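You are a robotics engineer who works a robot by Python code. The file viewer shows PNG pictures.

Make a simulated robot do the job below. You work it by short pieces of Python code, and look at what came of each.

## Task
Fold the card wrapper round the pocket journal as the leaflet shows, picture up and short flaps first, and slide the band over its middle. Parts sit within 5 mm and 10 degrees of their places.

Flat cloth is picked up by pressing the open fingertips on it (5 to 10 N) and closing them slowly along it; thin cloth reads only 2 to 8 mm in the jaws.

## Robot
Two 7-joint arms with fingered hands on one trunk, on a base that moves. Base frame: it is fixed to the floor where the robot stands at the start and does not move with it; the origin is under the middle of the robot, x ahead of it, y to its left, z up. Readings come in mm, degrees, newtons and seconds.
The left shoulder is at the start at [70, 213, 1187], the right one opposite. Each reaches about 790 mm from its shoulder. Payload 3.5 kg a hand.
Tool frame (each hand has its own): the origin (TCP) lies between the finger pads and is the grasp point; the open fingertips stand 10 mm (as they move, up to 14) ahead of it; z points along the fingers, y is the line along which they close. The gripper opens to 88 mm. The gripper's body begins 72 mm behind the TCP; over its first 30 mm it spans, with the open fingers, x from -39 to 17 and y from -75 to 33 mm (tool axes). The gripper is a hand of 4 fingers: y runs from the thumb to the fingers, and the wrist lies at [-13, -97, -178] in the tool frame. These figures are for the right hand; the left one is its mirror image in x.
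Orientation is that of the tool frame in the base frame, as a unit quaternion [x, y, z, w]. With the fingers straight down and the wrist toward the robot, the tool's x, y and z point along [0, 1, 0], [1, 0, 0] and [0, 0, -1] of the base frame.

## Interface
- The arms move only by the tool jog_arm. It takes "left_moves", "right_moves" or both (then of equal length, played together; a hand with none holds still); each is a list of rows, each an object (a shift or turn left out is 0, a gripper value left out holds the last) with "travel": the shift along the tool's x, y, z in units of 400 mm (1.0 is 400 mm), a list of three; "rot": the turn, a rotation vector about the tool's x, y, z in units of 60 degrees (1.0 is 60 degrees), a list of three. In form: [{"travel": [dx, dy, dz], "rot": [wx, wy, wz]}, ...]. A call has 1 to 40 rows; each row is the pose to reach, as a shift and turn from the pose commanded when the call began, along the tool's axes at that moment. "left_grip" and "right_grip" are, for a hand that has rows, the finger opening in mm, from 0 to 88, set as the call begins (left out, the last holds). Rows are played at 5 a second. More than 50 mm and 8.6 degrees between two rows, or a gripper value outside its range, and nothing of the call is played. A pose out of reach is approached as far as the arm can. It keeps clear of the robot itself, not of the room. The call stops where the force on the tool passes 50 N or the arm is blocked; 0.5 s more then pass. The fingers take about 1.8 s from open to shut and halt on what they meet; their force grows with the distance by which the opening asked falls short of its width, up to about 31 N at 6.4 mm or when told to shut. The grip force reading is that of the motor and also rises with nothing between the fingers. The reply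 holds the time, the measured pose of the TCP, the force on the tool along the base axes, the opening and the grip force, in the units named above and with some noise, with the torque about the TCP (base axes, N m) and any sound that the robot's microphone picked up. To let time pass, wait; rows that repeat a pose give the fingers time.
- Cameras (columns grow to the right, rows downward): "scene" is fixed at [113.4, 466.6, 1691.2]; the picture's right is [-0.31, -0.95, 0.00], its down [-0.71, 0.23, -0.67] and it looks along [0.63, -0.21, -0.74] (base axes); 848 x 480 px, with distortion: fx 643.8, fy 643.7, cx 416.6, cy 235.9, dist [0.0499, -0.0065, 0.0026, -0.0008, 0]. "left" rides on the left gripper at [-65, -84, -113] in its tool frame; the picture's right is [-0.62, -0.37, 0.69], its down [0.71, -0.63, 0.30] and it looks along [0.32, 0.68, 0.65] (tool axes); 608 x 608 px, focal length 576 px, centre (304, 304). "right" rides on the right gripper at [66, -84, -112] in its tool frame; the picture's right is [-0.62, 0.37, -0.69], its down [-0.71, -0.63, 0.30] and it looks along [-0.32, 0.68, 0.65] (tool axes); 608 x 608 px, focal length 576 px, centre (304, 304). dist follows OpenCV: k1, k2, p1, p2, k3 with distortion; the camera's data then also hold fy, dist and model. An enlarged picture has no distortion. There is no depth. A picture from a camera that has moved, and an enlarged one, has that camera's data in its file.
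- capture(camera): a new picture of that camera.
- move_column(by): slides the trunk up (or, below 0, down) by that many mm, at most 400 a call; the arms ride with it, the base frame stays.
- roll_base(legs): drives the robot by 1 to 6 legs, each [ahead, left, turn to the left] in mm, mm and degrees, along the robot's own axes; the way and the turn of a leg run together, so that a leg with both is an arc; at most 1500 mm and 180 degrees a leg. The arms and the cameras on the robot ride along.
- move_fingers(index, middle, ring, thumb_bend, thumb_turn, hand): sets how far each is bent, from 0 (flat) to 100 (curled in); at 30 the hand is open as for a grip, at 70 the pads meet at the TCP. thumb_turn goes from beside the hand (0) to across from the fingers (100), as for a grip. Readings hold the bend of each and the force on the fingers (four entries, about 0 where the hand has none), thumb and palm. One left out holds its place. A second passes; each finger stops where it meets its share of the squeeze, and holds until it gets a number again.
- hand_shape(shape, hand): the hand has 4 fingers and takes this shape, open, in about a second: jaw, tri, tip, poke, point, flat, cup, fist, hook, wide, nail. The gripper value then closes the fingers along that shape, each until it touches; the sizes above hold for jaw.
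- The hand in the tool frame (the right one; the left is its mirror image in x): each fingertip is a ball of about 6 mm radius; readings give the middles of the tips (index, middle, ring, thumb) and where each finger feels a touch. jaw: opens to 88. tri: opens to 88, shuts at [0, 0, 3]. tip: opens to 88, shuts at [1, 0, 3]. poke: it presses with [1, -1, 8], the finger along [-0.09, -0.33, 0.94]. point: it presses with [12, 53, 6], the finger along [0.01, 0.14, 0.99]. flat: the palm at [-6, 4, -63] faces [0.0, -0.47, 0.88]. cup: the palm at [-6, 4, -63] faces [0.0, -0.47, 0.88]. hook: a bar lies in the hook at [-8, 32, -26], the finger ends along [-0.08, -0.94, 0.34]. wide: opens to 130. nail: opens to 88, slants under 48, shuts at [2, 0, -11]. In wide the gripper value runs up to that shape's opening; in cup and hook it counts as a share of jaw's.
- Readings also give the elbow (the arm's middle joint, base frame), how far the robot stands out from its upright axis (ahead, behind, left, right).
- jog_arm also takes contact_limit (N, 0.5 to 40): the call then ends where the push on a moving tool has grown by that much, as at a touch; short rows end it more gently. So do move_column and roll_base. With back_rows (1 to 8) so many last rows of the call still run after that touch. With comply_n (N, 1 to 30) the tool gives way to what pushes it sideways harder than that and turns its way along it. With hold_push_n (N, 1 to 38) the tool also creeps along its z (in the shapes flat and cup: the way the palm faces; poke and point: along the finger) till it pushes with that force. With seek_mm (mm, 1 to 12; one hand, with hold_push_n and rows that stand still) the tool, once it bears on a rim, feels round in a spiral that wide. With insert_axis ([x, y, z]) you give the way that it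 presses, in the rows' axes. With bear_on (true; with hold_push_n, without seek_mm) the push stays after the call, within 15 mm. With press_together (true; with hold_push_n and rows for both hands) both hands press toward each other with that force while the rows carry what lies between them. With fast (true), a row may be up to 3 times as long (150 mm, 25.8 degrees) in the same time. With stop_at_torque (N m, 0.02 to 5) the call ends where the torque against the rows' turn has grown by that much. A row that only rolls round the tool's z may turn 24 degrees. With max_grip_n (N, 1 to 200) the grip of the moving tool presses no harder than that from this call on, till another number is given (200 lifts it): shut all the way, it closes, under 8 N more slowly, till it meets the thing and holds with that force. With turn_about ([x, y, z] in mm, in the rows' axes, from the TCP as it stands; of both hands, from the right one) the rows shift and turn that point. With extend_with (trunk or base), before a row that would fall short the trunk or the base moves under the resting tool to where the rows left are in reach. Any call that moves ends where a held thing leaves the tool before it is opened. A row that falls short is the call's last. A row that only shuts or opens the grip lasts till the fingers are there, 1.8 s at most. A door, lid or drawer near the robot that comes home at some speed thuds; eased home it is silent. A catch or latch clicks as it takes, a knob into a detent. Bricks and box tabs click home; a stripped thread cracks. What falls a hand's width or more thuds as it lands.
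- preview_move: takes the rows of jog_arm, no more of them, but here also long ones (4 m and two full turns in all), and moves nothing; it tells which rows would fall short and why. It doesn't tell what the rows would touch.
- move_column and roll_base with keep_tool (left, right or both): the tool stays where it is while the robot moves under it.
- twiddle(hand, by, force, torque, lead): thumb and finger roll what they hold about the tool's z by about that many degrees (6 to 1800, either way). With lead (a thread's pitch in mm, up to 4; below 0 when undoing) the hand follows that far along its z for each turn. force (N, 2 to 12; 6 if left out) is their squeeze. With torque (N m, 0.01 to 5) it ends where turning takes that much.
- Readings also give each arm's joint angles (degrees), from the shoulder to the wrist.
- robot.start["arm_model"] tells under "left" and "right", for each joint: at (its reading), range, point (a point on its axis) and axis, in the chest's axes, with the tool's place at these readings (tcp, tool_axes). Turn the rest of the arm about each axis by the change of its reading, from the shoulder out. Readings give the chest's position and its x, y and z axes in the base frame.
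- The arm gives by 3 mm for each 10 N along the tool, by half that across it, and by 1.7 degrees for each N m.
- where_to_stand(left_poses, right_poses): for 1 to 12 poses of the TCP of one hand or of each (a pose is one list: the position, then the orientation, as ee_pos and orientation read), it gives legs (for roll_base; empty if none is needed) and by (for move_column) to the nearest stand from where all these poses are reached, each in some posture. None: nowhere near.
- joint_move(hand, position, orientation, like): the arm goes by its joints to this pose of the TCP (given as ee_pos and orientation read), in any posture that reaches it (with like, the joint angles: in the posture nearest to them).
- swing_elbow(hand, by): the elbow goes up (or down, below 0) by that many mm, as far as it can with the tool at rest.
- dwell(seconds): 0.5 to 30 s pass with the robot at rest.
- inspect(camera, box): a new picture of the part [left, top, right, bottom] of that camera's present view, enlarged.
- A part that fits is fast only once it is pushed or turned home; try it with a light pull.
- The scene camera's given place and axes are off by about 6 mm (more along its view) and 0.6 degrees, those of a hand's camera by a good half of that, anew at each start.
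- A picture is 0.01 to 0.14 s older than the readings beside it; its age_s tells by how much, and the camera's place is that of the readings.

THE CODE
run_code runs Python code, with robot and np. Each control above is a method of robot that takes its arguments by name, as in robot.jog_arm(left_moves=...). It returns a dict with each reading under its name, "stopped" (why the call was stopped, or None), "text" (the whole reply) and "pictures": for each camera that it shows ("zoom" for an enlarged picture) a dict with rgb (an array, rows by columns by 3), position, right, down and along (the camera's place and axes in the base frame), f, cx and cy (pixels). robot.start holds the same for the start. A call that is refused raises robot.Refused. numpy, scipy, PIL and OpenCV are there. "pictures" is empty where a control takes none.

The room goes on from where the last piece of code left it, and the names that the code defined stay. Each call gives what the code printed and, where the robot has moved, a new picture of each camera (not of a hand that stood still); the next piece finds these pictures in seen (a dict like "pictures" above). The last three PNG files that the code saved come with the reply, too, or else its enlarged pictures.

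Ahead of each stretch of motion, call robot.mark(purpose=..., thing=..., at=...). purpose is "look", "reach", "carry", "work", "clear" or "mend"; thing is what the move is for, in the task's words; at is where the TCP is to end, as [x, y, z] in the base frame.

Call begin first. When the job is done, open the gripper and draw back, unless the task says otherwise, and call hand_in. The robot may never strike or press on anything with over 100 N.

Request:
begin()

```text
The code runs in /workdir/runs/start0.
clock: 0.0
left_ee_pos: [374.0, 420.6, 1107.7]
left_orientation: [0.708, 0.707, -0.001, 0.0]
left_contact_force: [-0.4, 0.0, -0.6]
left_moment: [0.03, 0.02, -0.03]
left_width: 87.6
left_grasp_force: 0.0
left_shape: jaw
left_bend: [30.0, 30.0, 30.0, 30.0, 97.0]
left_finger forces: [0.1, 0.0, 0.1, 0.0, 0.1, 0.0]
left_fingertips: [[-5.7, 49.1, 2.5], [8.6, 50.5, 2.9], [23.1, 50.4, 0.0], [-0.8, -50.0, 0.9]]
left_joint angles: [156.9, -0.7, -69.3, 125.1, -56.9, -13.5, -32.9]
left_elbow: [193.6, 235.6, 1455.1]
right_ee_pos: [557.5, -78.7, 1091.2]
right_orientation: [0.707, 0.707, -0.001, -0.001]
right_contact_force: [-0.7, -0.2, 0.0]
right_moment: [0.07, -0.04, 0.0]
right_width: 87.3
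right_grasp_force: 0.1
right_shape: jaw
right_bend: [30.0, 30.0, 30.0, 30.0, 97.0]
right_finger forces: [0.0, 0.0, 0.0, 0.0, 0.0, 0.0]
right_fingertips: [[5.1, 49.2, 1.2], [-8.9, 50.5, 3.3], [-22.6, 50.0, -0.3], [-0.2, -49.9, 1.0]]
right_joint angles: [141.0, 11.1, 45.8, 99.5, 47.2, -7.2, -4.2]
right_elbow: [270.1, -247.0, 1400.6]
trunk travel left (down, up): [-750.0, 90.0]
robot x, y, heading: [-2.4, 2.4, 0.0]
stands out: [620.0, 265.0, 482.0, 315.0]
chest position: [4.1, 1.9, 1186.8]
chest axes: [[1.0, 0.0, -0.0027], [0.0, 1.0, -0.0008], [0.0027, 0.0008, 1.0]]
at 0 s; pictures: scene, right, left
```

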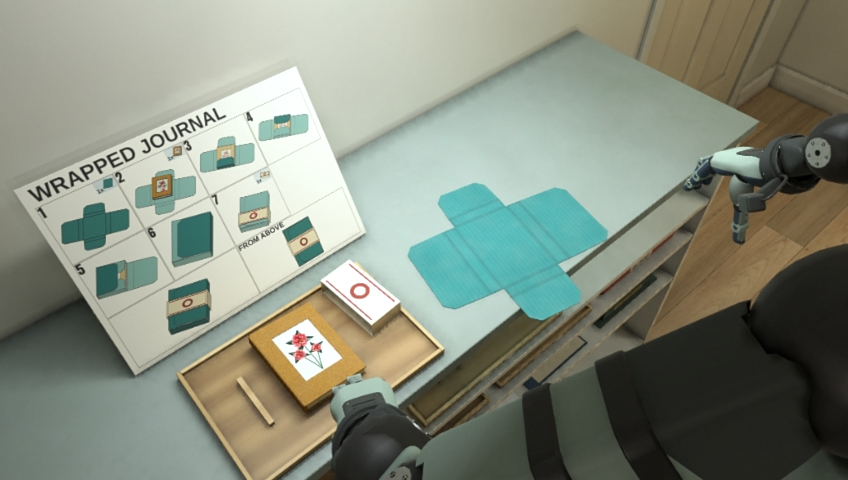

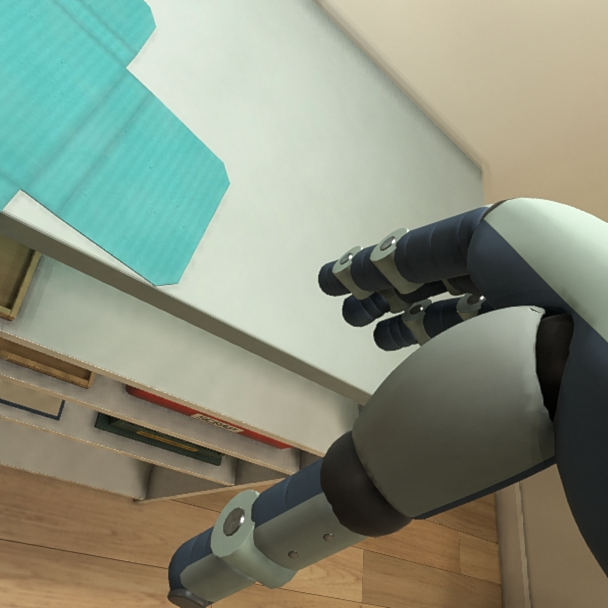

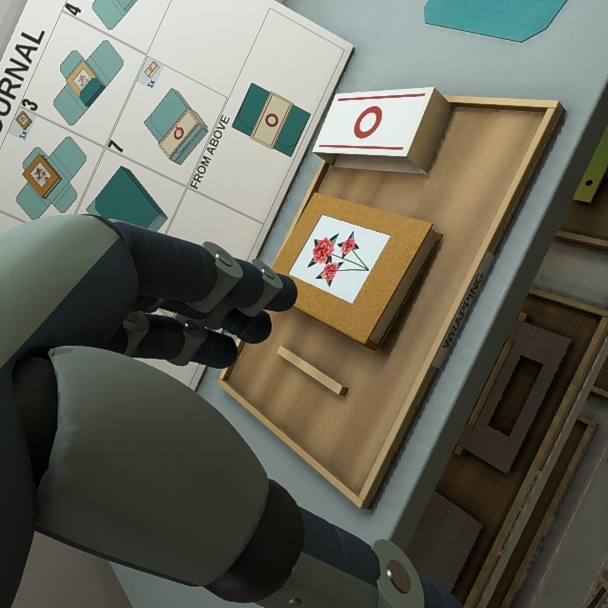

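```python
from PIL import Image
import os
print(robot.start.keys())
print(robot.start["arm_model"])
for k,v in robot.start["pictures"].items():
    print(k, {a:b for a,b in v.items() if a!='rgb'})
r=robot.inspect(camera="scene", box=[10,60,380,380])
Image.fromarray(r["pictures"]["zoom"]["rgb"]).save("a.png")
print(r["pictures"]["zoom"]["rgb"].shape, {a:b for a,b in r["pictures"]["zoom"].items() if a!='rgb'})
r=robot.inspect(camera="scene", box=[30,135,200,270])
Image.fromarray(r["pictures"]["zoom"]["rgb"]).save("b.png")
r=robot.inspect(camera="scene", box=[170,85,340,220])
Image.fromarray(r["pictures"]["zoom"]["rgb"]).save("c.png")
```

```text
dict_keys(['stopped', 'text', 'clock', 'left_ee_pos', 'left_orientation', 'left_contact_force', 'left_moment', 'left_width', 'left_grasp_force', 'left_shape', 'left_bend', 'left_finger forces', 'left_fingertips', 'left_joint angles', 'left_elbow', 'right_ee_pos', 'right_orientation', 'right_contact_force', 'right_moment', 'right_width', 'right_grasp_force', 'right_shape', 'right_bend', 'right_finger forces', 'right_fingertips', 'right_joint angles', 'right_elbow', 'trunk travel left (down, up)', 'robot x, y, heading', 'stands out', 'chest position', 'chest axes', 'pictures', 'arm_model'])
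{'left': {'at': [156.91, -0.73, -69.33, 125.08, -56.87, -13.53, -32.85], 'range': [[-66.0, 170.0], [-23.0, 147.0], [-147.0, 147.0], [2.0, 144.0], [-84.0, 84.0], [-115.0, 115.0], [-172.0, 172.0]], 'point': [[66.8, 144.4, 0.5], [66.8, 211.9, 0.5], [101.2, 210.7, 82.0], [191.3, 235.0, 268.6], [216.1, 421.6, 148.2], [270.0, 430.9, 100.9], [303.3, 430.9, 57.1]], 'axis': [[0.0, -1.0, -0.0008], [-0.921, -0.0003, 0.3896], [-0.3896, 0.0135, -0.9209], [-0.86, 0.3526, 0.369], [0.5083, 0.5268, 0.6813], [0.4316, -0.8404, 0.3278], [-0.6057, -0.0006, 0.7957]], 'slides': [False, False, False, False, False, False, False], 'tcp': [367.7, 418.4, -76.5], 'tool_axes': [[0.0001, 1.0, 0.0009], [1.0, -0.0001, 0.0049], [0.0049, 0.0009, -1.0]]}, 'right': {'at': [140.98, 11.06, 45.78, 99.51, 47.19, -7.23, -4.21], 'range': [[-66.0, 170.0], [-23.0, 147.0], [-147.0, 147.0], [2.0, 144.0], [-84.0, 84.0], [-115.0, 115.0], [-172.0, 172.0]], 'point': [[66.8, -146.4, 0.2], [66.8, -213.8, 0.2], [121.3, -230.9, 67.8], [266.7, -250.3, 216.1], [402.2, -91.6, 136.2], [452.9, -92.2, 84.6], [486.2, -92.2, 40.8]], 'axis': [[0.0, -1.0, -0.0008], [0.7787, 0.0005, -0.6274], [0.6158, -0.1924, 0.764], [-0.4741, 0.684, 0.5544], [-0.7113, 0.0735, -0.699], [-0.0584, -0.9973, -0.0453], [0.6053, 0.0007, -0.796]], 'slides': [False, False, False, False, False, False, False], 'tcp': [550.5, -79.4, -92.8], 'tool_axes': [[0.0, 1.0, 0.0009], [1.0, 0.0, 0.0044], [0.0044, 0.0009, -1.0]]}}
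scene {'position': array([ 113.4,  466.6, 1691.2]), 'right': array([-0.3129, -0.9498,  0.    ]), 'down': array([-0.7066,  0.2328, -0.6682]), 'along': array([ 0.6346, -0.2091, -0.744 ]), 'f': 643.8, 'cx': 416.6, 'cy': 235.9, 'fy': 643.7, 'dist': array([ 0.0499, -0.0065,  0.0026, -0.0008,  0.    ]), 'model': 'radial', 'age_s': 0.092}
right {'position': array([ 471.6,  -11.8, 1204.3]), 'right': array([ 0.3689, -0.6186,  0.6937]), 'down': array([-0.6289, -0.7157, -0.3037]), 'along': array([ 0.6844, -0.3242, -0.6531]), 'f': 576.0, 'cx': 304.0, 'cy': 304.0, 'age_s': 0.046}
left {'position': array([ 290.2,  354.4, 1220.4]), 'right': array([-0.3685, -0.6208, -0.6919]), 'down': array([-0.6303,  0.714 , -0.305 ]), 'along': array([ 0.6834,  0.3238, -0.6544]), 'f': 576.0, 'cx': 304.0, 'cy': 304.0, 'age_s': 0.019}
(482, 848, 3) {'position': array([ 113.4,  466.6, 1691.2]), 'right': array([-0.3129, -0.9498,  0.    ]), 'down': array([-0.7066,  0.2328, -0.6682]), 'along': array([ 0.6346, -0.2091, -0.744 ]), 'f': 972.1, 'cx': 647.5, 'cy': 265.1, 'age_s': 0.092}
at 0 s; pictures: a.png, b.png, c.png
```

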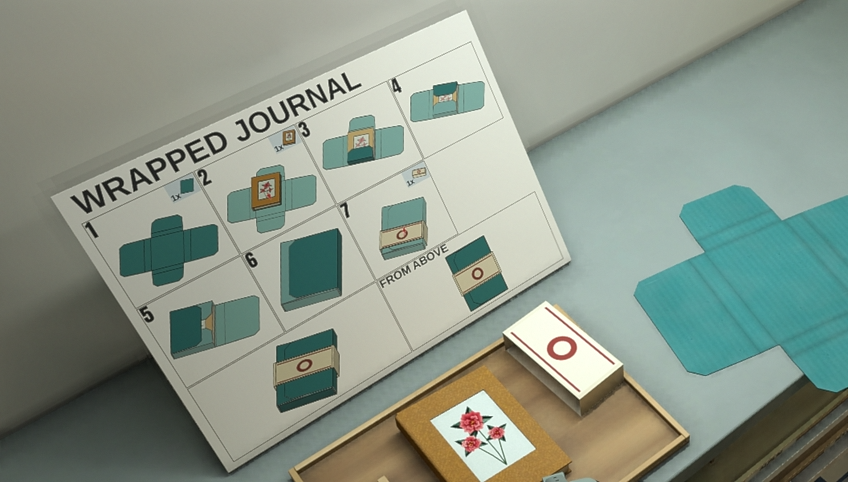

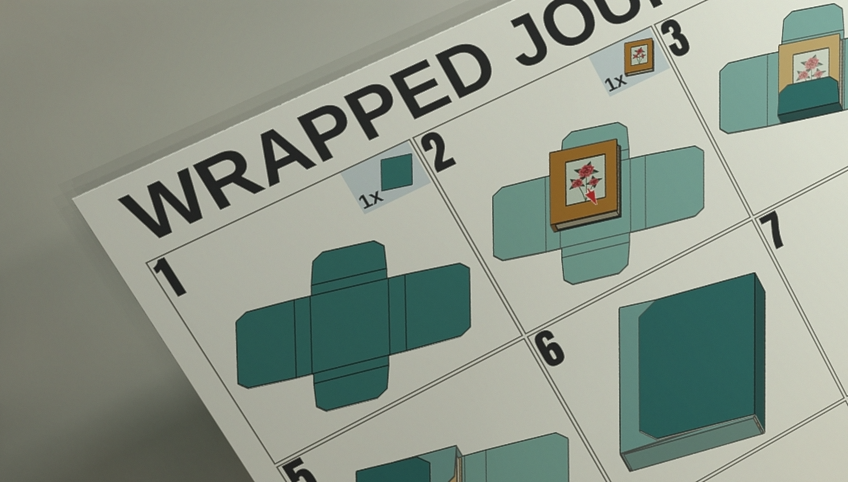

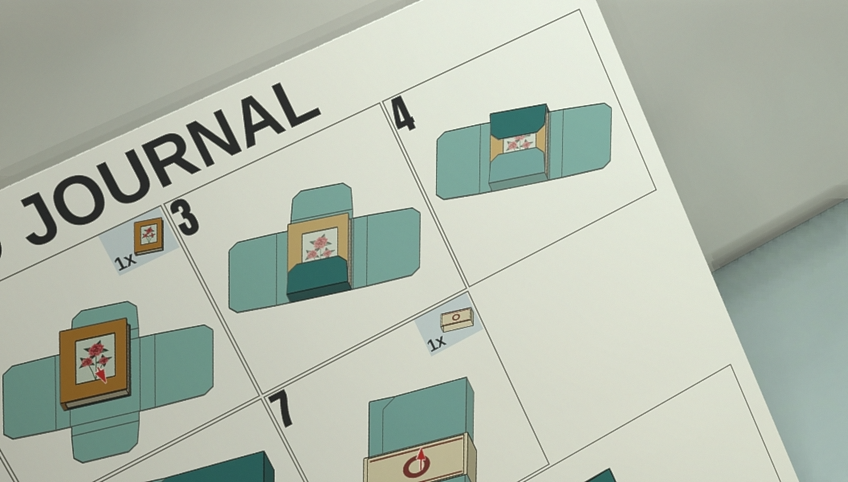

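```python
def zoom(cam, box, name):
    r=robot.inspect(camera=cam, box=box)
    p=r["pictures"]["zoom"]
    Image.fromarray(p["rgb"]).save(name)
    return p
z1=zoom("scene",[80,210,240,345],"a.png")
z2=zoom("scene",[200,160,350,280],"b.png")
z3=zoom("scene",[390,165,630,330],"c.png")
```

```text
at 0 s; pictures: a.png, b.png, c.png
```

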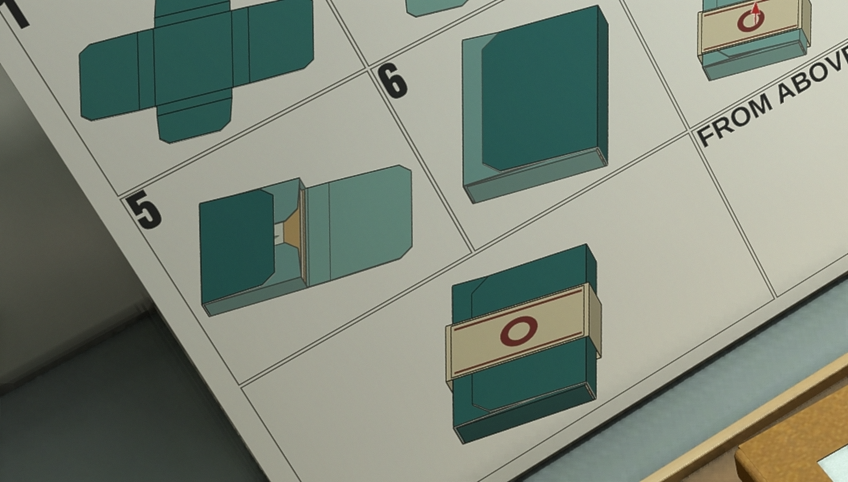

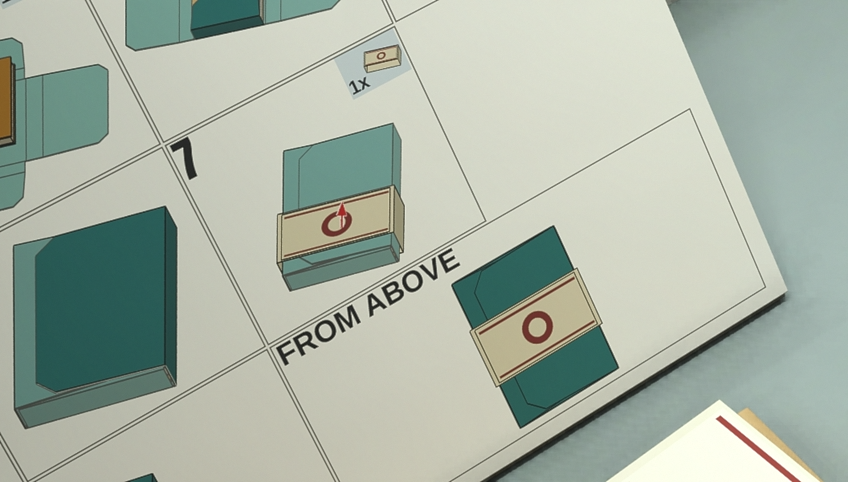

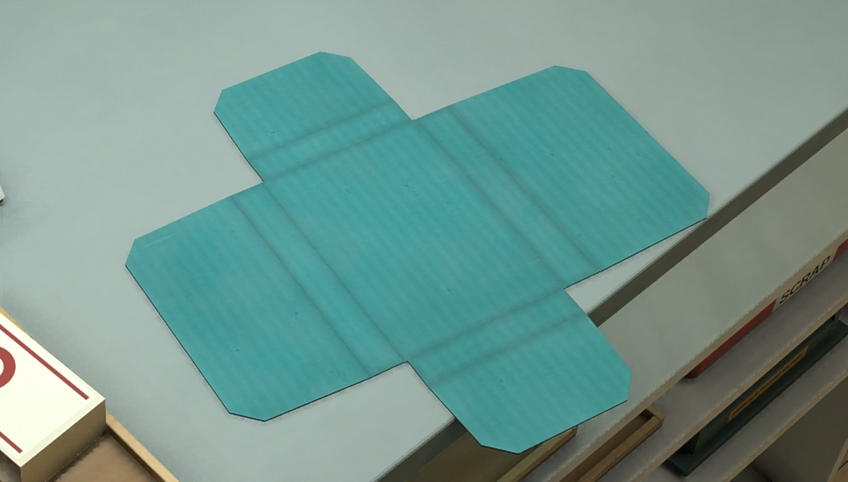

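```python
z4=zoom("scene",[170,250,460,480],"a.png")
z5=zoom("left",[270,60,480,270],"b.png")
z6=zoom("left",[240,180,480,420],"c.png")
```

```text
at 0 s; pictures: a.png, b.png, c.png
```

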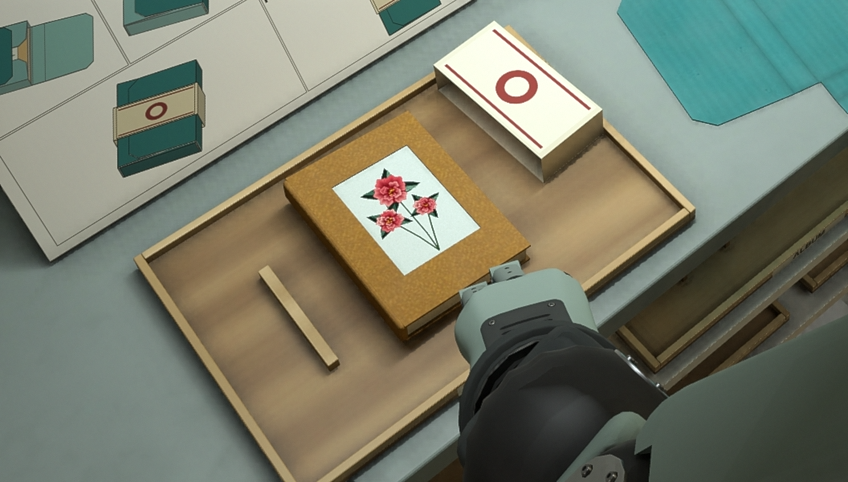

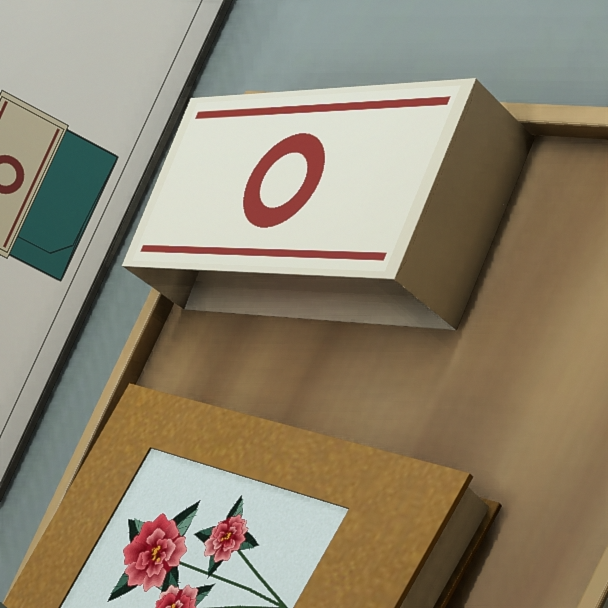

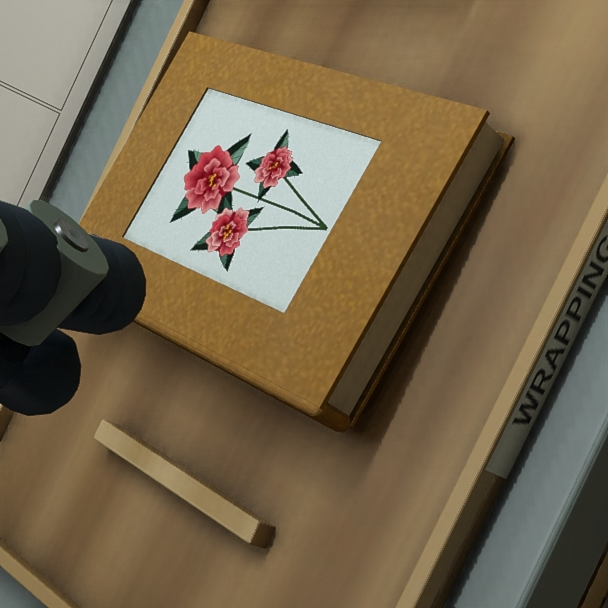

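```python
import cv2
from scipy.spatial.transform import Rotation as Rot
np.set_printoptions(precision=1, suppress=True, linewidth=150)
def ray(p,u,v):
    if 'dist' in p and p.get('dist') is not None and np.any(p['dist']):
        K=np.array([[p['f'],0,p['cx']],[0,p.get('fy',p['f']),p['cy']],[0,0,1]])
        x,y=cv2.undistortPoints(np.array([[[u,v]]],float),K,np.array(p['dist'],float))[0,0]
    else:
        x=(u-p['cx'])/p['f']; y=(v-p['cy'])/p['f']
    d=np.array(p['along'])+x*np.array(p['right'])+y*np.array(p['down'])
    return np.array(p['position'],float), d/np.linalg.norm(d)
def onz(p,u,v,z):
    o,d=ray(p,u,v); return o+d*(z-o[2])/d[2]
def tri(*obs):
    A=np.zeros((3,3));b=np.zeros(3);R=[]
    for p,u,v in obs:
        o,d=ray(p,u,v);M=np.eye(3)-np.outer(d,d);A+=M;b+=M@o;R.append((o,M))
    X=np.linalg.solve(A,b)
    return X,[round(float(np.linalg.norm(M@(X-o))),1) for o,M in R]
def proj(p,X):
    X=np.array(X,float)-p['position']
    z=X@p['along'];x=X@p['right']/z;y=X@p['down']/z
    if 'dist' in p and p.get('dist') is not None:
        k1,k2,p1,p2,k3=p['dist'];r2=x*x+y*y
        s=1+k1*r2+k2*r2*r2+k3*r2**3
        x,y=x*s+2*p1*x*y+p2*(r2+2*x*x), y*s+p1*(r2+2*y*y)+2*p2*x*y
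    return np.array([p['cx']+p['f']*x,p['cy']+p.get('fy',p['f'])*y])
P0=robot.start["pictures"]
z7=zoom("right",[0,0,300,300],"a.png")
z8=zoom("left",[400,0,608,208],"b.png")
print("band top corners")
for a,b in [((433,66),(123,266)),((494,21),(191,98)),((603,111),(476,79)),((541,159),(396,279)),((544,181),(456,330))]:
    print(tri((z4,*a),(z5,*b)))
print("journal")
for a,b in [((408,111),(190,32)),((531,245),(489,111)),((404,329),(321,413))]:
    print(tri((z4,*a),(z6,*b)))
print("picture")
for a,b in [((407,146),(207,88)),((481,228),(381,142)),((405,275),(285,312)),((332,189),(124,237))]:
    print(tri((z4,*a),(z6,*b)))
print("stick")
for a,b in [((259,272),(94,437)),((268,266),(103,420)),((339,360),(261,521)),((330,366),(250,542))]:
    print(tri((z4,*a),(z6,*b)))
```

```text
band top corners
(array([731.5, 418.5, 916.3]), [1.9, 1.9])
(array([758.5, 367.2, 916.6]), [2.5, 2.5])
(array([653.8, 315.2, 918.9]), [2.3, 2.3])
(array([630.4, 366. , 916. ]), [1.7, 1.7])
(array([630.5, 365.8, 887.7]), [2.4, 2.4])
journal
(array([706.9, 443.4, 904. ]), [2.0, 2.0])
(array([574.5, 388.5, 905.1]), [1.4, 1.4])
(array([537.9, 479.3, 912.1]), [0.8, 0.8])
picture
(array([675.5, 450. , 907.1]), [1.7, 1.7])
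(array([595.4, 416.8, 908. ]), [1.4, 1.4])
(array([574.9, 471.3, 911.3]), [1.1, 1.1])
(array([654.8, 504.9, 910.3]), [1.3, 1.3])
stick
(array([617. , 561.7, 894.7]), [1.0, 1.0])
(array([619.8, 555.6, 894.2]), [1.2, 1.2])
(array([540.2, 522.3, 893.8]), [0.3, 0.3])
(array([537. , 528.3, 895.1]), [0.6, 0.6])
at 0 s; pictures: a.png, b.png
```

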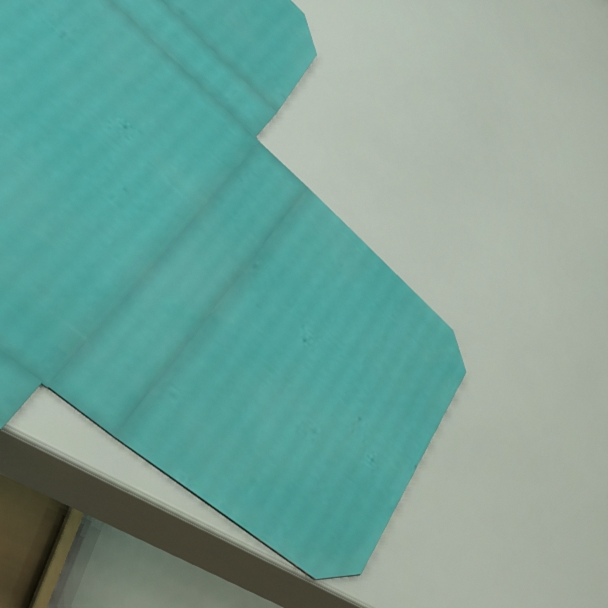

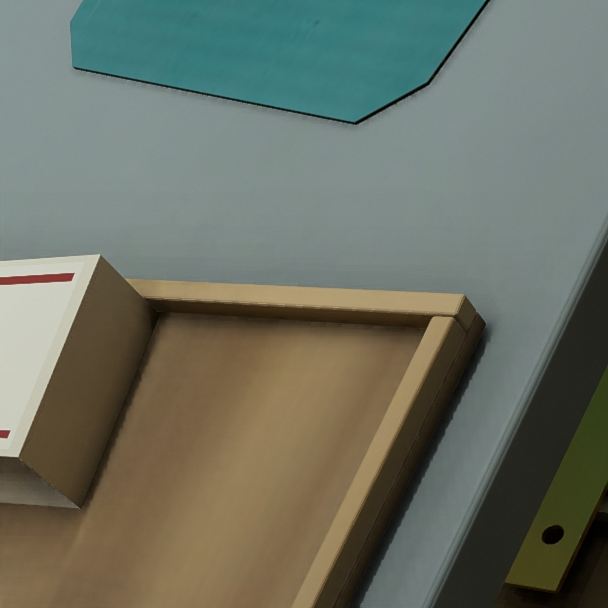

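```python
for a,b in [((321,52),(304,13)),((350,57),(316,55)),((413,120),(257,136)),((555,66),(453,330)),((586,71),(466,372)),((709,195),(360,575)),((707,218),(316,579)),((565,289),(42,385))]:
    print(tri((z3,*a),(z7,*b)))
for a,b in [((135,240),(70,22)),((125,264),(74,68)),((231,413),(356,123)),((265,421),(429,83))]:
    print(tri((z3,*a),(z8,*b)))
W=[(263,182),(214,112),(222,91),(321,52),(350,57),(413,120),(555,66),(586,71),(709,195),(707,218),(565,289),(631,371),(628,400),(519,453),(484,446),(408,362),(265,421),(231,413),(125,264),(135,240)]
for z in (880,):
    for w in W: print(w,onz(z3,*w,z))
    print('edge',onz(z3,848,107,z),onz(z3,597,325,z),onz(z3,455,417,z),onz(z3,375,481,z))
```

```text
(array([909.2,  91.3, 872. ]), [4.0, 4.0])
(array([899.5,  75.5, 871.2]), [3.6, 3.6])
(array([835.8,  60.3, 872.6]), [4.7, 4.7])
(array([846.1, -40.4, 877.7]), [4.0, 4.0])
(array([834.7, -55.8, 878.8]), [3.7, 3.7])
(array([722.9, -78.1, 876. ]), [5.7, 5.7])
(array([707.9, -67.9, 875.6]), [6.0, 6.0])
(array([690.3,  31.4, 868.2]), [5.8, 5.8])
(array([782. , 259.8, 882.4]), [3.3, 3.3])
(array([768.6, 270. , 879.9]), [3.3, 3.3])
(array([651.9, 248.7, 882.4]), [3.1, 3.1])
(array([643.3, 232.5, 880. ]), [2.9, 2.9])
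(263, 182) [803.9 170.7 880. ]
(214, 112) [867.3 178.7 880. ]
(222, 91) [882.9 168.  880. ]
(321, 52) [896.2  97.5 880. ]
(350, 57) [886.4  81.9 880. ]
(413, 120) [823.3  66.7 880. ]
(555, 66) [839.  -35.9 880. ]
(586, 71) [828.9 -52.2 880. ]
(709, 195) [712.9 -72.6 880. ]
(707, 218) [697.3 -62.5 880. ]
(565, 289) [675.1  39.2 880. ]
(631, 371) [612.5  31.3 880. ]
(628, 400) [595.8  41.9 880. ]
(519, 453) [583.1 111.6 880. ]
(484, 446) [592.8 127.  880. ]
(408, 362) [655.5 142.7 880. ]
(265, 421) [643.3 229.6 880. ]
(231, 413) [653.7 244.8 880. ]
(125, 264) [769.2 266.7 880. ]
(135, 240) [784.5 255.8 880. ]
edge [ 750.7 -189.1  880. ] [646.5  34.1 880. ] [614.4 133.6 880. ] [590.5 189.2 880. ]
at 0 s; pictures: none, as the robot has not moved
```

```python
za=zoom("left",[410,0,560,100],"a.png")
zb=zoom("right",[120,150,260,300],"b.png")
zc=zoom("scene",[670,120,848,260],"c.png")
```

```text
at 0 s; pictures: a.png, b.png, c.png
```

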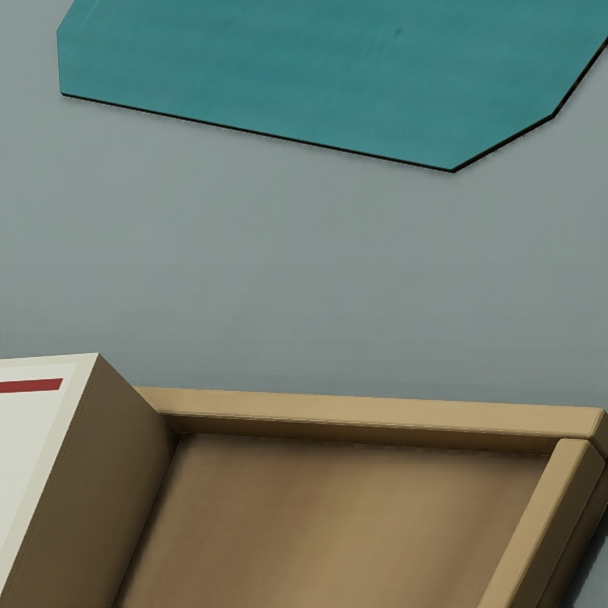

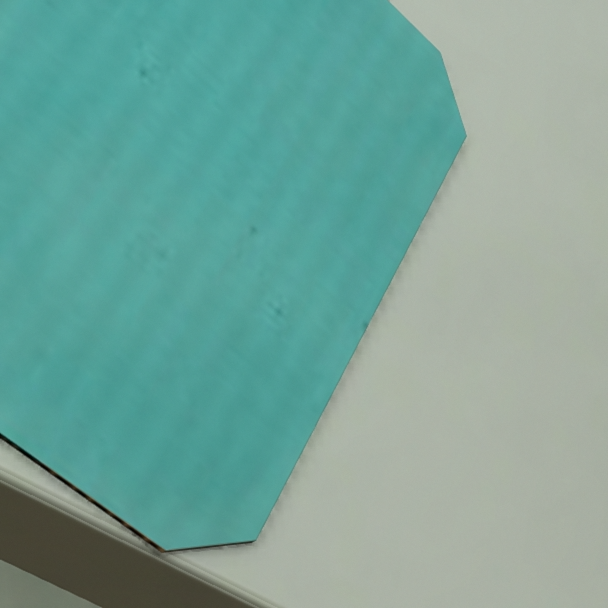

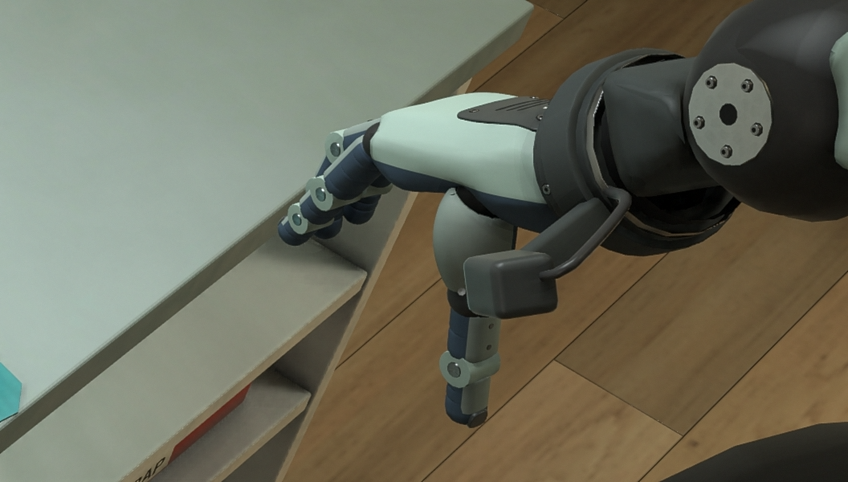

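```python
zd=zoom("scene",[675,160,775,250],"a.png")
ze=zoom("right",[140,480,300,608],"b.png")
zf=zoom("right",[300,200,480,380],"c.png")
S=robot.start
def pose(r,h): return np.array(r[h+'_ee_pos'],float), Rot.from_quat(r[h+'_orientation']).as_matrix()
p,R=pose(S,'right')
for t in S['right_fingertips']:
    X=p+R@np.array(t); print(X, proj(zd,X), proj(P0['right'],X), proj(ze,X), proj(zf,X))
```

```text
[ 606.7  -73.6 1089.9] [204.1 119.5] [330.7 285.6] [ 724.7 -617.1] [103.7 289.2]
[ 608.   -87.6 1087.8] [246.5 110.3] [352.6 315.5] [ 807.7 -503.6] [177.5 390.1]
[ 607.5 -101.3 1091.4] [298.7  89.5] [383.9 341.9] [ 926.7 -403.1] [283.3 479.4]
[ 507.6  -78.9 1090.3] [467.6 390.4] [188.3 590. ] [183.6 539.7] [-377.3 1317.4]
at 0 s; pictures: a.png, b.png, c.png
```

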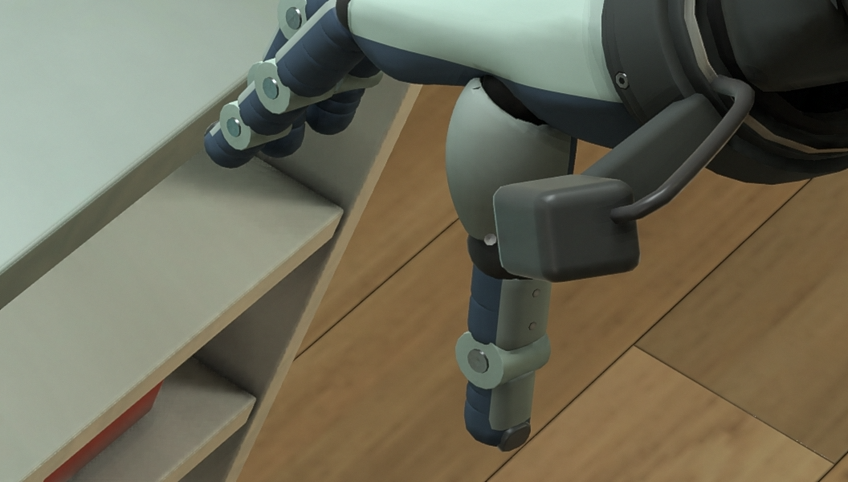

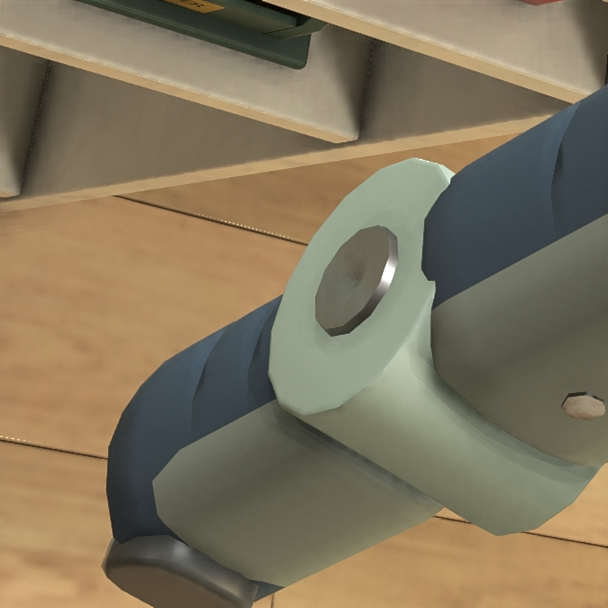

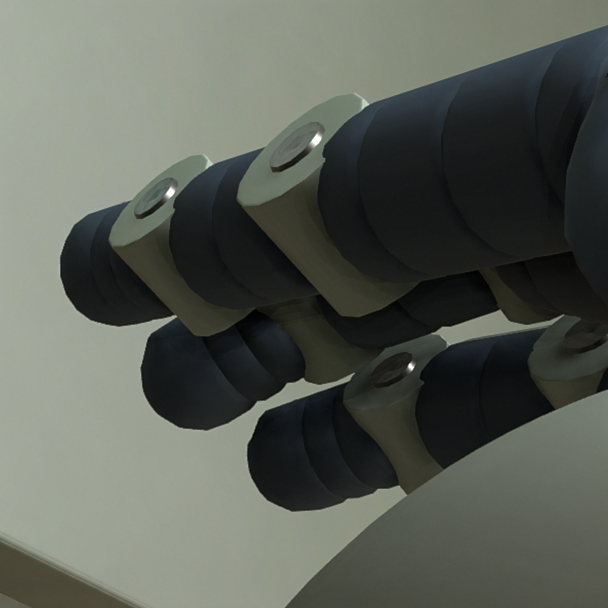

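```python
zg=zoom("left",[190,250,330,390],"a.png")
p,R=pose(S,'left')
for t in S['left_fingertips']:
    X=p+R@np.array(t); print(X, proj(zg,X))
zh=zoom("scene",[300,250,460,360],"b.png")
zi=zoom("scene",[225,290,385,420],"c.png")
print(zd['f'],ze['f'],zf['f'],zg['f'])
```

```text
[ 423.1  414.8 1105.1] [404.5 161. ]
[ 424.5  429.1 1104.7] [288.4 286.5]
[ 424.4  443.6 1107.6] [150.2 408.3]
[ 324.   419.9 1106.9] [1032.  1501.6]
3471.5 2188.8 1945.6 2501.5
at 0 s; pictures: a.png, b.png, c.png
```

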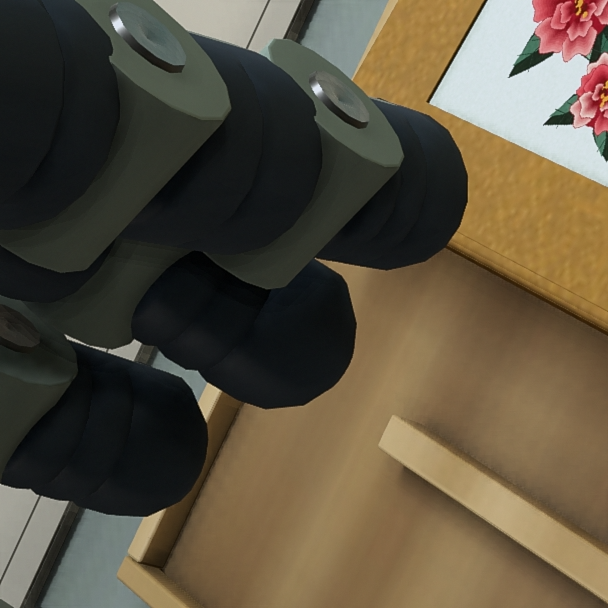

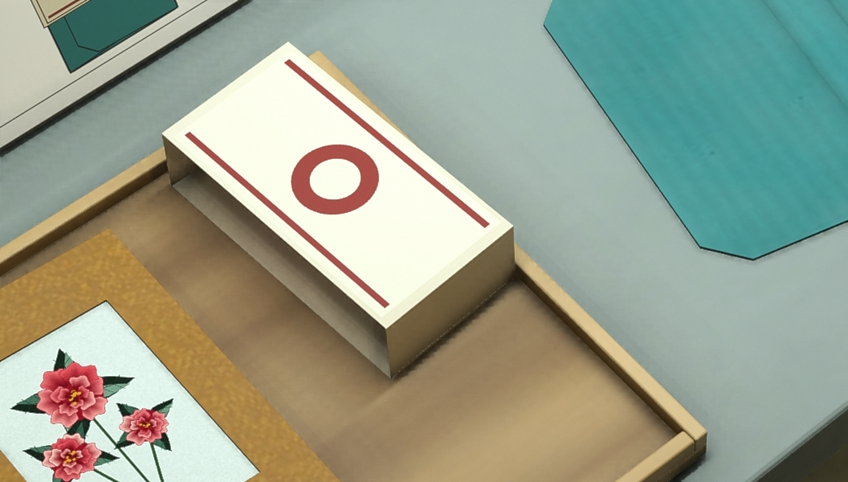

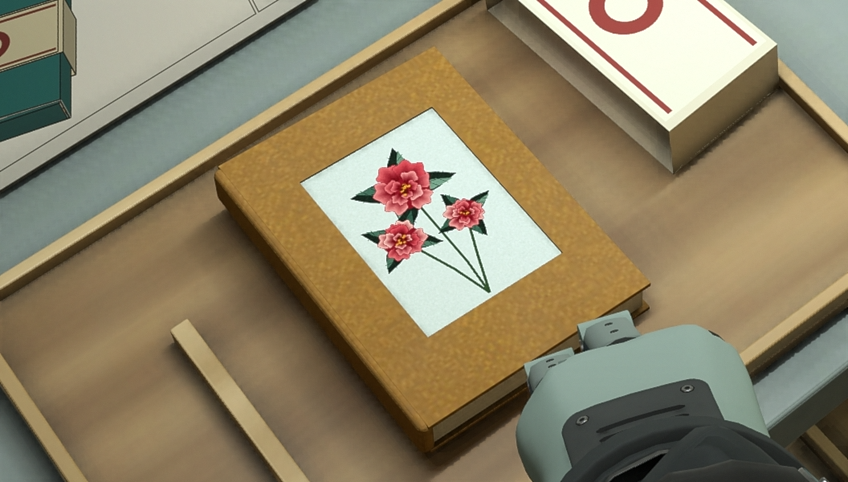

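```python
from scipy.optimize import least_squares
for p_,c in [(z3,'scene'),(z4,'scene'),(zd,'scene'),(zh,'scene'),(zi,'scene'),(z5,'left'),(z6,'left'),(z8,'left'),(za,'left'),(zg,'left'),(z7,'right'),(zb,'right'),(ze,'right'),(zf,'right')]: p_['cam']=c
for c in P0: P0[c]['cam']=c
CAL={c:np.zeros(6) for c in ('scene','left','right')}
def corr(p,cal=None):
    d=(cal or CAL)[p['cam']]
    Rc=np.array([p['right'],p['down'],p['along']]).T
    U,_,Vt=np.linalg.svd(Rc);Rc=U@Vt
    q={k:v for k,v in p.items() if k!='rgb'}
    q['position']=np.array(p['position'])+Rc@d[:3]
    R2=Rc@Rot.from_rotvec(np.radians(d[3:])).as_matrix()
    q['right'],q['down'],q['along']=R2.T
    return q
OBS=[]  # (pic, id, u, v, sigma px)
def add(pid,*obs,s=1.5):
    for p,u,v in obs: OBS.append((p,pid,u,v,s))
wn=['fi_l','f1','f2','f3','f4','fi_r','r1','r2','r3','r4','ni_r','n1','n2','n3','n4','ni_l','l1','l2','l3','l4']
for n_,w in zip(wn,W): add('W_'+n_,(z3,*w))
for n_,b in zip(['f3','f4','fi_r','r1','r2','r3','r4','ni_r'],[(304,13),(316,55),(257,136),(453,330),(466,372),(360,575),(316,579),(42,385)]): add('W_'+n_,(z7,*b))
for n_,b in zip(['l4','l3','l2','l1'],[(57,31),(61,93),(453,169),(553,114)]): add('W_'+n_,(za,*b),s=2)
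for n_,a,b in [('fl',(163,133),(123,266)),('fr',(289,42),(191,98)),('nr',(513,226),(476,79)),('nl',(386,328),(396,279))]: add('B_'+n_,(zh,*a),(z5,*b),s=2)
add('b_nl',(zh,391,378),(z5,456,330),s=2); add('b_fl',(zh,172,186),(z5,184,308),s=3)
for n_,a,b in [('fr',(435,47),(190,32)),('nr',(650,284),(489,111)),('nl',(428,428),(321,413))]: add('J_'+n_,(zi,*a),(z6,*b),s=2.5)
for n_,a,b in [('p1',(432,107),(207,88)),('p2',(561,253),(381,142)),('p3',(428,336),(285,312)),('p4',(301,182),(124,237)),('st',(488,291),(327,228))]: add('J_'+n_,(zi,*a),(z6,*b),s=1.5)
add('J_fl',(zi,219,166),s=3)
for n_,a,b in [('a',(259,272),(94,437)),('b',(268,266),(103,420)),('c',(339,360),(261,521)),('d',(330,366),(250,542))]: add('S_'+n_,(z4,*a),(z6,*b),s=2)
add('T_a',(zh,707,430),(z8,464,294),s=3)
KNOWN={}
p,R=pose(S,'right'); ft=[p+R@np.array(t) for t in S['right_fingertips']]
for i in range(4): KNOWN['Kr%d'%i]=ft[i]
p,R=pose(S,'left'); ft=[p+R@np.array(t) for t in S['left_fingertips']]
for i in range(4): KNOWN['Kl%d'%i]=ft[i]
add('Kr0',(zd,228,145),s=4);add('Kr3',(zd,490,421),s=5)
add('Kr0',(zf,120,264),s=14);add('Kr1',(zf,201,369),s=14);add('Kr2',(zf,306,452),s=14);add('Kr3',(ze,212,480),s=30)
add('Kl0',(zg,384,186),s=18);add('Kl1',(zg,273,325),s=18);add('Kl2',(zg,125,434),s=18)
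ZG={'W':880.,'B':916.,'J':907.,'S':894.}
def BA(verbose=True):
    ids=sorted({o[1] for o in OBS if o[1] not in KNOWN})
    groups=list(ZG)
    x0=[*CAL['scene'],*CAL['left'],*CAL['right']]+[ZG[g] for g in groups]
    idx={}
    for i in ids:
        g=i.split('_')[0]; ob=[(corr(o[0]),o[2],o[3]) for o in OBS if o[1]==i]
        idx[i]=len(x0)
        if g in ZG: x0+=list(onz(*ob[0],ZG[g])[:2])
        else: x0+=list(tri(*ob)[0])
    def unpack(x):
        cal={'scene':x[0:6],'left':x[6:12],'right':x[12:18]}
        zg_={g:x[18+k] for k,g in enumerate(groups)}
        pts=dict(KNOWN)
        for i in ids:
            g=i.split('_')[0];k=idx[i]
            pts[i]=np.array([x[k],x[k+1],zg_[g]]) if g in ZG else x[k:k+3]
        return cal,zg_,pts
    def res(x):
        cal,zg_,pts=unpack(x);r=[];cache={}
        for p,i,u,v,s in OBS:
            if id(p) not in cache: cache[id(p)]=corr(p,cal)
            r+=list((proj(cache[id(p)],pts[i])-[u,v])/s)
        r+=list(cal['scene']/[4,4,7,.4,.4,.4])+list(cal['left']/[2.2,2.2,3.5,.25,.25,.25])+list(cal['right']/[2.2,2.2,3.5,.25,.25,.25])
        r+=EXTRA(pts)
        return np.array(r)
    sol=least_squares(res,np.array(x0,float),loss='soft_l1',f_scale=2)
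    cal,zg_,pts=unpack(sol.x)
    cov=np.linalg.pinv(sol.jac.T@sol.jac);sd=np.sqrt(np.diag(cov))
    if verbose:
        print('rms',np.sqrt(np.mean(sol.fun**2)))
        for k,c in enumerate(cal): print(c,np.round(cal[c],2).tolist(),np.round(sd[6*k:6*k+6],2).tolist())
        print({g:(round(zg_[g],1),round(sd[18+k],1)) for k,g in enumerate(groups)})
        rr=sol.fun[:2*len(OBS)].reshape(-1,2)
        for o,e in zip(OBS,rr):
            if np.linalg.norm(e)>2.5: print('out',o[1],o[0]['cam'],e)
    for c in cal: CAL[c]=np.array(cal[c])
    ZG.update(zg_)
    return pts
def EXTRA(pts):
    r=[]
    def rect(a,b,c,d,s):
        A,B,C,D=[pts[k][:2] for k in (a,b,c,d)]
        return list((A+C-B-D)/s)+[(np.linalg.norm(A-C)-np.linalg.norm(B-D))/s]
    r+=rect('W_fi_l','W_fi_r','W_ni_r','W_ni_l',1.)+rect('B_fl','B_fr','B_nr','B_nl',.5)+rect('J_p1','J_p2','J_p3','J_p4',.5)
    r+=rect('W_f2','W_f3','W_n2','W_n3',.7)+rect('W_l3','W_r2','W_r3','W_l2',.7)
    return r
pts=BA()
for k,v in pts.items(): print(k,v)
```

```text
rms 0.6995645998372731
scene [-0.77, -2.38, -3.49, 0.15, -0.37, -0.3] [2.9, 2.75, 2.85, 0.16, 0.18, 0.17]
left [0.42, -1.45, 5.62, 0.19, 0.2, -0.09] [0.95, 0.95, 2.25, 0.19, 0.18, 0.16]
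right [-1.74, 2.62, -3.35, 0.11, 0.0, -0.03] [0.98, 0.98, 2.29, 0.19, 0.19, 0.19]
{'W': (np.float64(863.6), np.float64(3.4)), 'B': (np.float64(898.2), np.float64(3.4)), 'J': (np.float64(887.9), np.float64(3.5)), 'S': (np.float64(875.2), np.float64(4.1))}
out J_p3 left [2.4 1.1]
out J_p4 left [ 3.4 -0.6]
Kr0 [ 606.7  -73.6 1089.9]
Kr1 [ 608.   -87.6 1087.8]
Kr2 [ 607.5 -101.3 1091.4]
Kr3 [ 507.6  -78.9 1090.3]
Kl0 [ 423.1  414.8 1105.1]
Kl1 [ 424.5  429.1 1104.7]
Kl2 [ 424.4  443.6 1107.6]
Kl3 [ 324.   419.9 1106.9]
B_fl [755.5 421.1 898.2]
B_fr [783.1 368.  898.2]
B_nl [650.2 366.5 898.2]
B_nr [677.8 313.4 898.2]
J_fl [696.  540.7 887.9]
J_fr [726.8 446.7 887.9]
J_nl [557.9 485.1 887.9]
J_nr [590.7 389.8 887.9]
J_p1 [699.  454.  887.9]
J_p2 [615.8 420.3 887.9]
J_p3 [594.7 476.7 887.9]
J_p4 [677.7 510.6 887.9]
J_st [607.4 450.2 887.9]
S_a [635.7 569.7 875.2]
S_b [638.1 563.2 875.2]
S_c [555.6 528.2 875.2]
S_d [553.1 535.1 875.2]
T_a [593.1 271.2 874.7]
W_f1 [892.9 178.3 863.6]
W_f2 [909.3 167.1 863.6]
W_f3 [923.2  95.1 863.6]
W_f4 [912.2  78.7 863.6]
W_fi_l [827.8 169.6 863.6]
W_fi_r [848.7  63.1 863.6]
W_l1 [661.8 228.8 863.6]
W_l2 [672.8 245.  863.6]
W_l3 [790.9 267.9 863.6]
W_l4 [807.4 256.8 863.6]
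W_n1 [631.7  25.1 863.6]
W_n2 [614.5  35.6 863.6]
W_n3 [600.7 107.5 863.6]
W_n4 [610.6 123.1 863.6]
W_ni_l [675.3 139.7 863.6]
W_ni_r [696.3  33.4 863.6]
W_r1 [865.1 -42.3 863.6]
W_r2 [854.1 -58.4 863.6]
W_r3 [736.  -81.2 863.6]
W_r4 [720.2 -70.2 863.6]
b_fl [754.5 420.9 868.5]
b_nl [650.9 366.6 866.9]
at 0 s; pictures: none, as the robot has not moved
```

```python
zt=ZG['W']-1.3
E=[onz(corr(z3),u,v,zt) for u,v in [(848,107),(597,325),(455,417),(375,481)]]+[onz(corr(z7),u,v,zt) for u,v in [(3,431),(362,607)]]+[onz(corr(z8),u,v,zt) for u,v in [(607,228),(432,607)]]+[onz(corr(P0['scene']),759,122,zt)]
E=np.array(E);print(E)
c=E[:,:2].mean(0);u_,s_,vt=np.linalg.svd(E[:,:2]-c);nn=vt[1]*np.sign(vt[1][0]);print('normal angle',np.degrees(np.arctan2(nn[1],nn[0])),'edge',c@nn,(E[:,:2]-c)@nn)
print('leaflet',[onz(corr(P0['scene']),u,v,zt) for u,v in [(135,376),(366,233)]])
AM=S['arm_model']
def fk(h,q,full=False):
    m=AM[h];R=np.eye(3);t=np.zeros(3);P=[];A=[]
    for i in range(7):
        a=np.array(m['axis'][i]);a=a/np.linalg.norm(a);p=np.array(m['point'][i])
        P.append(R@p+t);A.append(R@a)
        Ri=Rot.from_rotvec(a*np.radians(q[i]-m['at'][i])).as_matrix()
        t=R@(p-Ri@p)+t;R=R@Ri
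    T=np.array(m['tool_axes']).T
    if full: return R@np.array(m['tcp'])+t,R@T,np.array(P),np.array(A)
    return R@np.array(m['tcp'])+t,R@T
for h in AM:
    x,R,P_,A_=fk(h,np.zeros(7),True);print(h,x);print(np.round(R,2).tolist());print(P_);print(np.round(A_,2).tolist())
print(S['text'])
```

```text
[[ 776.7 -201.4  862.3]
 [ 667.5   27.5  862.3]
 [ 633.6  129.6  862.3]
 [ 608.6  186.6  862.3]
 [ 675.9   29.3  862.3]
 [ 727.6  -89.5  862.3]
 [ 585.2  240.7  862.3]
 [ 545.2  329.6  862.3]
 [ 915.3 -523.2  862.3]]
normal angle 23.43146654846628 edge 631.2184637146203 [ 1.4 -7.8  1.7  1.3  0.6  0.8  1.5  0.1  0.5]
leaflet [array([695.3, 708.5, 862.3]), array([863.3, 321.2, 862.3])]
left [  39.3  199.9 -788.8]
[[0.0, 0.8, -0.6], [1.0, 0.0, 0.0], [0.0, -0.6, -0.8]]
[[  66.8  144.4    0.5]
 [  66.8  211.9    0.6]
 [  67.1  212.   -87.9]
 [  38.7  212.1 -294.6]
 [  68.2  212.3 -516.1]
 [  68.4  212.4 -588.4]
 [  68.5  212.4 -643.4]]
[[0.0, -1.0, -0.0], [1.0, 0.0, 0.0], [-0.0, -0.0, 1.0], [0.0, 1.0, 0.0], [1.0, -0.0, 0.0], [-0.0, -1.0, -0.0], [-0.0, -0.0, 1.0]]
right [  39.3 -200.5 -789.3]
[[-0.0, 0.8, -0.6], [1.0, 0.0, 0.0], [0.0, -0.6, -0.8]]
[[  66.8 -146.4    0.2]
 [  66.8 -213.8    0.1]
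 [  67.1 -213.8  -88.4]
 [  38.7 -213.6 -295.1]
 [  68.2 -213.4 -516.6]
 [  68.4 -213.3 -588.9]
 [  68.6 -213.3 -643.9]]
[[0.0, -1.0, -0.0], [-1.0, 0.0, -0.0], [0.0, 0.0, -1.0], [0.0, 1.0, 0.0], [-1.0, -0.0, -0.0], [0.0, -1.0, -0.0], [0.0, 0.0, -1.0]]
clock: 0.0
left_ee_pos: [374.0, 420.6, 1107.7]
left_orientation: [0.708, 0.707, -0.001, 0.0]
left_contact_force: [-0.4, 0.0, -0.6]
left_moment: [0.03, 0.02, -0.03]
left_width: 87.6
left_grasp_force: 0.0
left_shape: jaw
left_bend: [30.0, 30.0, 30.0, 30.0, 97.0]
left_finger forces: [0.1, 0.0, 0.1, 0.0, 0.1, 0.0]
left_fingertips: [[-5.7, 49.1, 2.5], [8.6, 50.5, 2.9], [23.1, 50.4, 0.0], [-0.8, -50.0, 0.9]]
left_joint angles: [156.9, -0.7, -69.3, 125.1, -56.9, -13.5, -32.9]
left_elbow: [193.6, 235.6, 1455.1]
right_ee_pos: [557.5, -78.7, 1091.2]
right_orientation: [0.707, 0.707, -0.001, -0.001]
right_contact_force: [-0.7, -0.2, 0.0]
right_moment: [0.07, -0.04, 0.0]
right_width: 87.3
right_grasp_force: 0.1
right_shape: jaw
right_bend: [30.0, 30.0, 30.0, 30.0, 97.0]
right_finger forces: [0.0, 0.0, 0.0, 0.0, 0.0, 0.0]
right_fingertips: [[5.1, 49.2, 1.2], [-8.9, 50.5, 3.3], [-22.6, 50.0, -0.3], [-0.2, -49.9, 1.0]]
right_joint angles: [141.0, 11.1, 45.8, 99.5, 47.2, -7.2, -4.2]
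right_elbow: [270.1, -247.0, 1400.6]
trunk travel left (down, up): [-750.0, 90.0]
robot x, y, heading: [-2.4, 2.4, 0.0]
stands out: [620.0, 265.0, 482.0, 315.0]
chest position: [4.1, 1.9, 1186.8]
chest axes: [[1.0, 0.0, -0.0027], [0.0, 1.0, -0.0008], [0.0027, 0.0008, 1.0]]
at 0 s; pictures: none, as the robot has not moved
```

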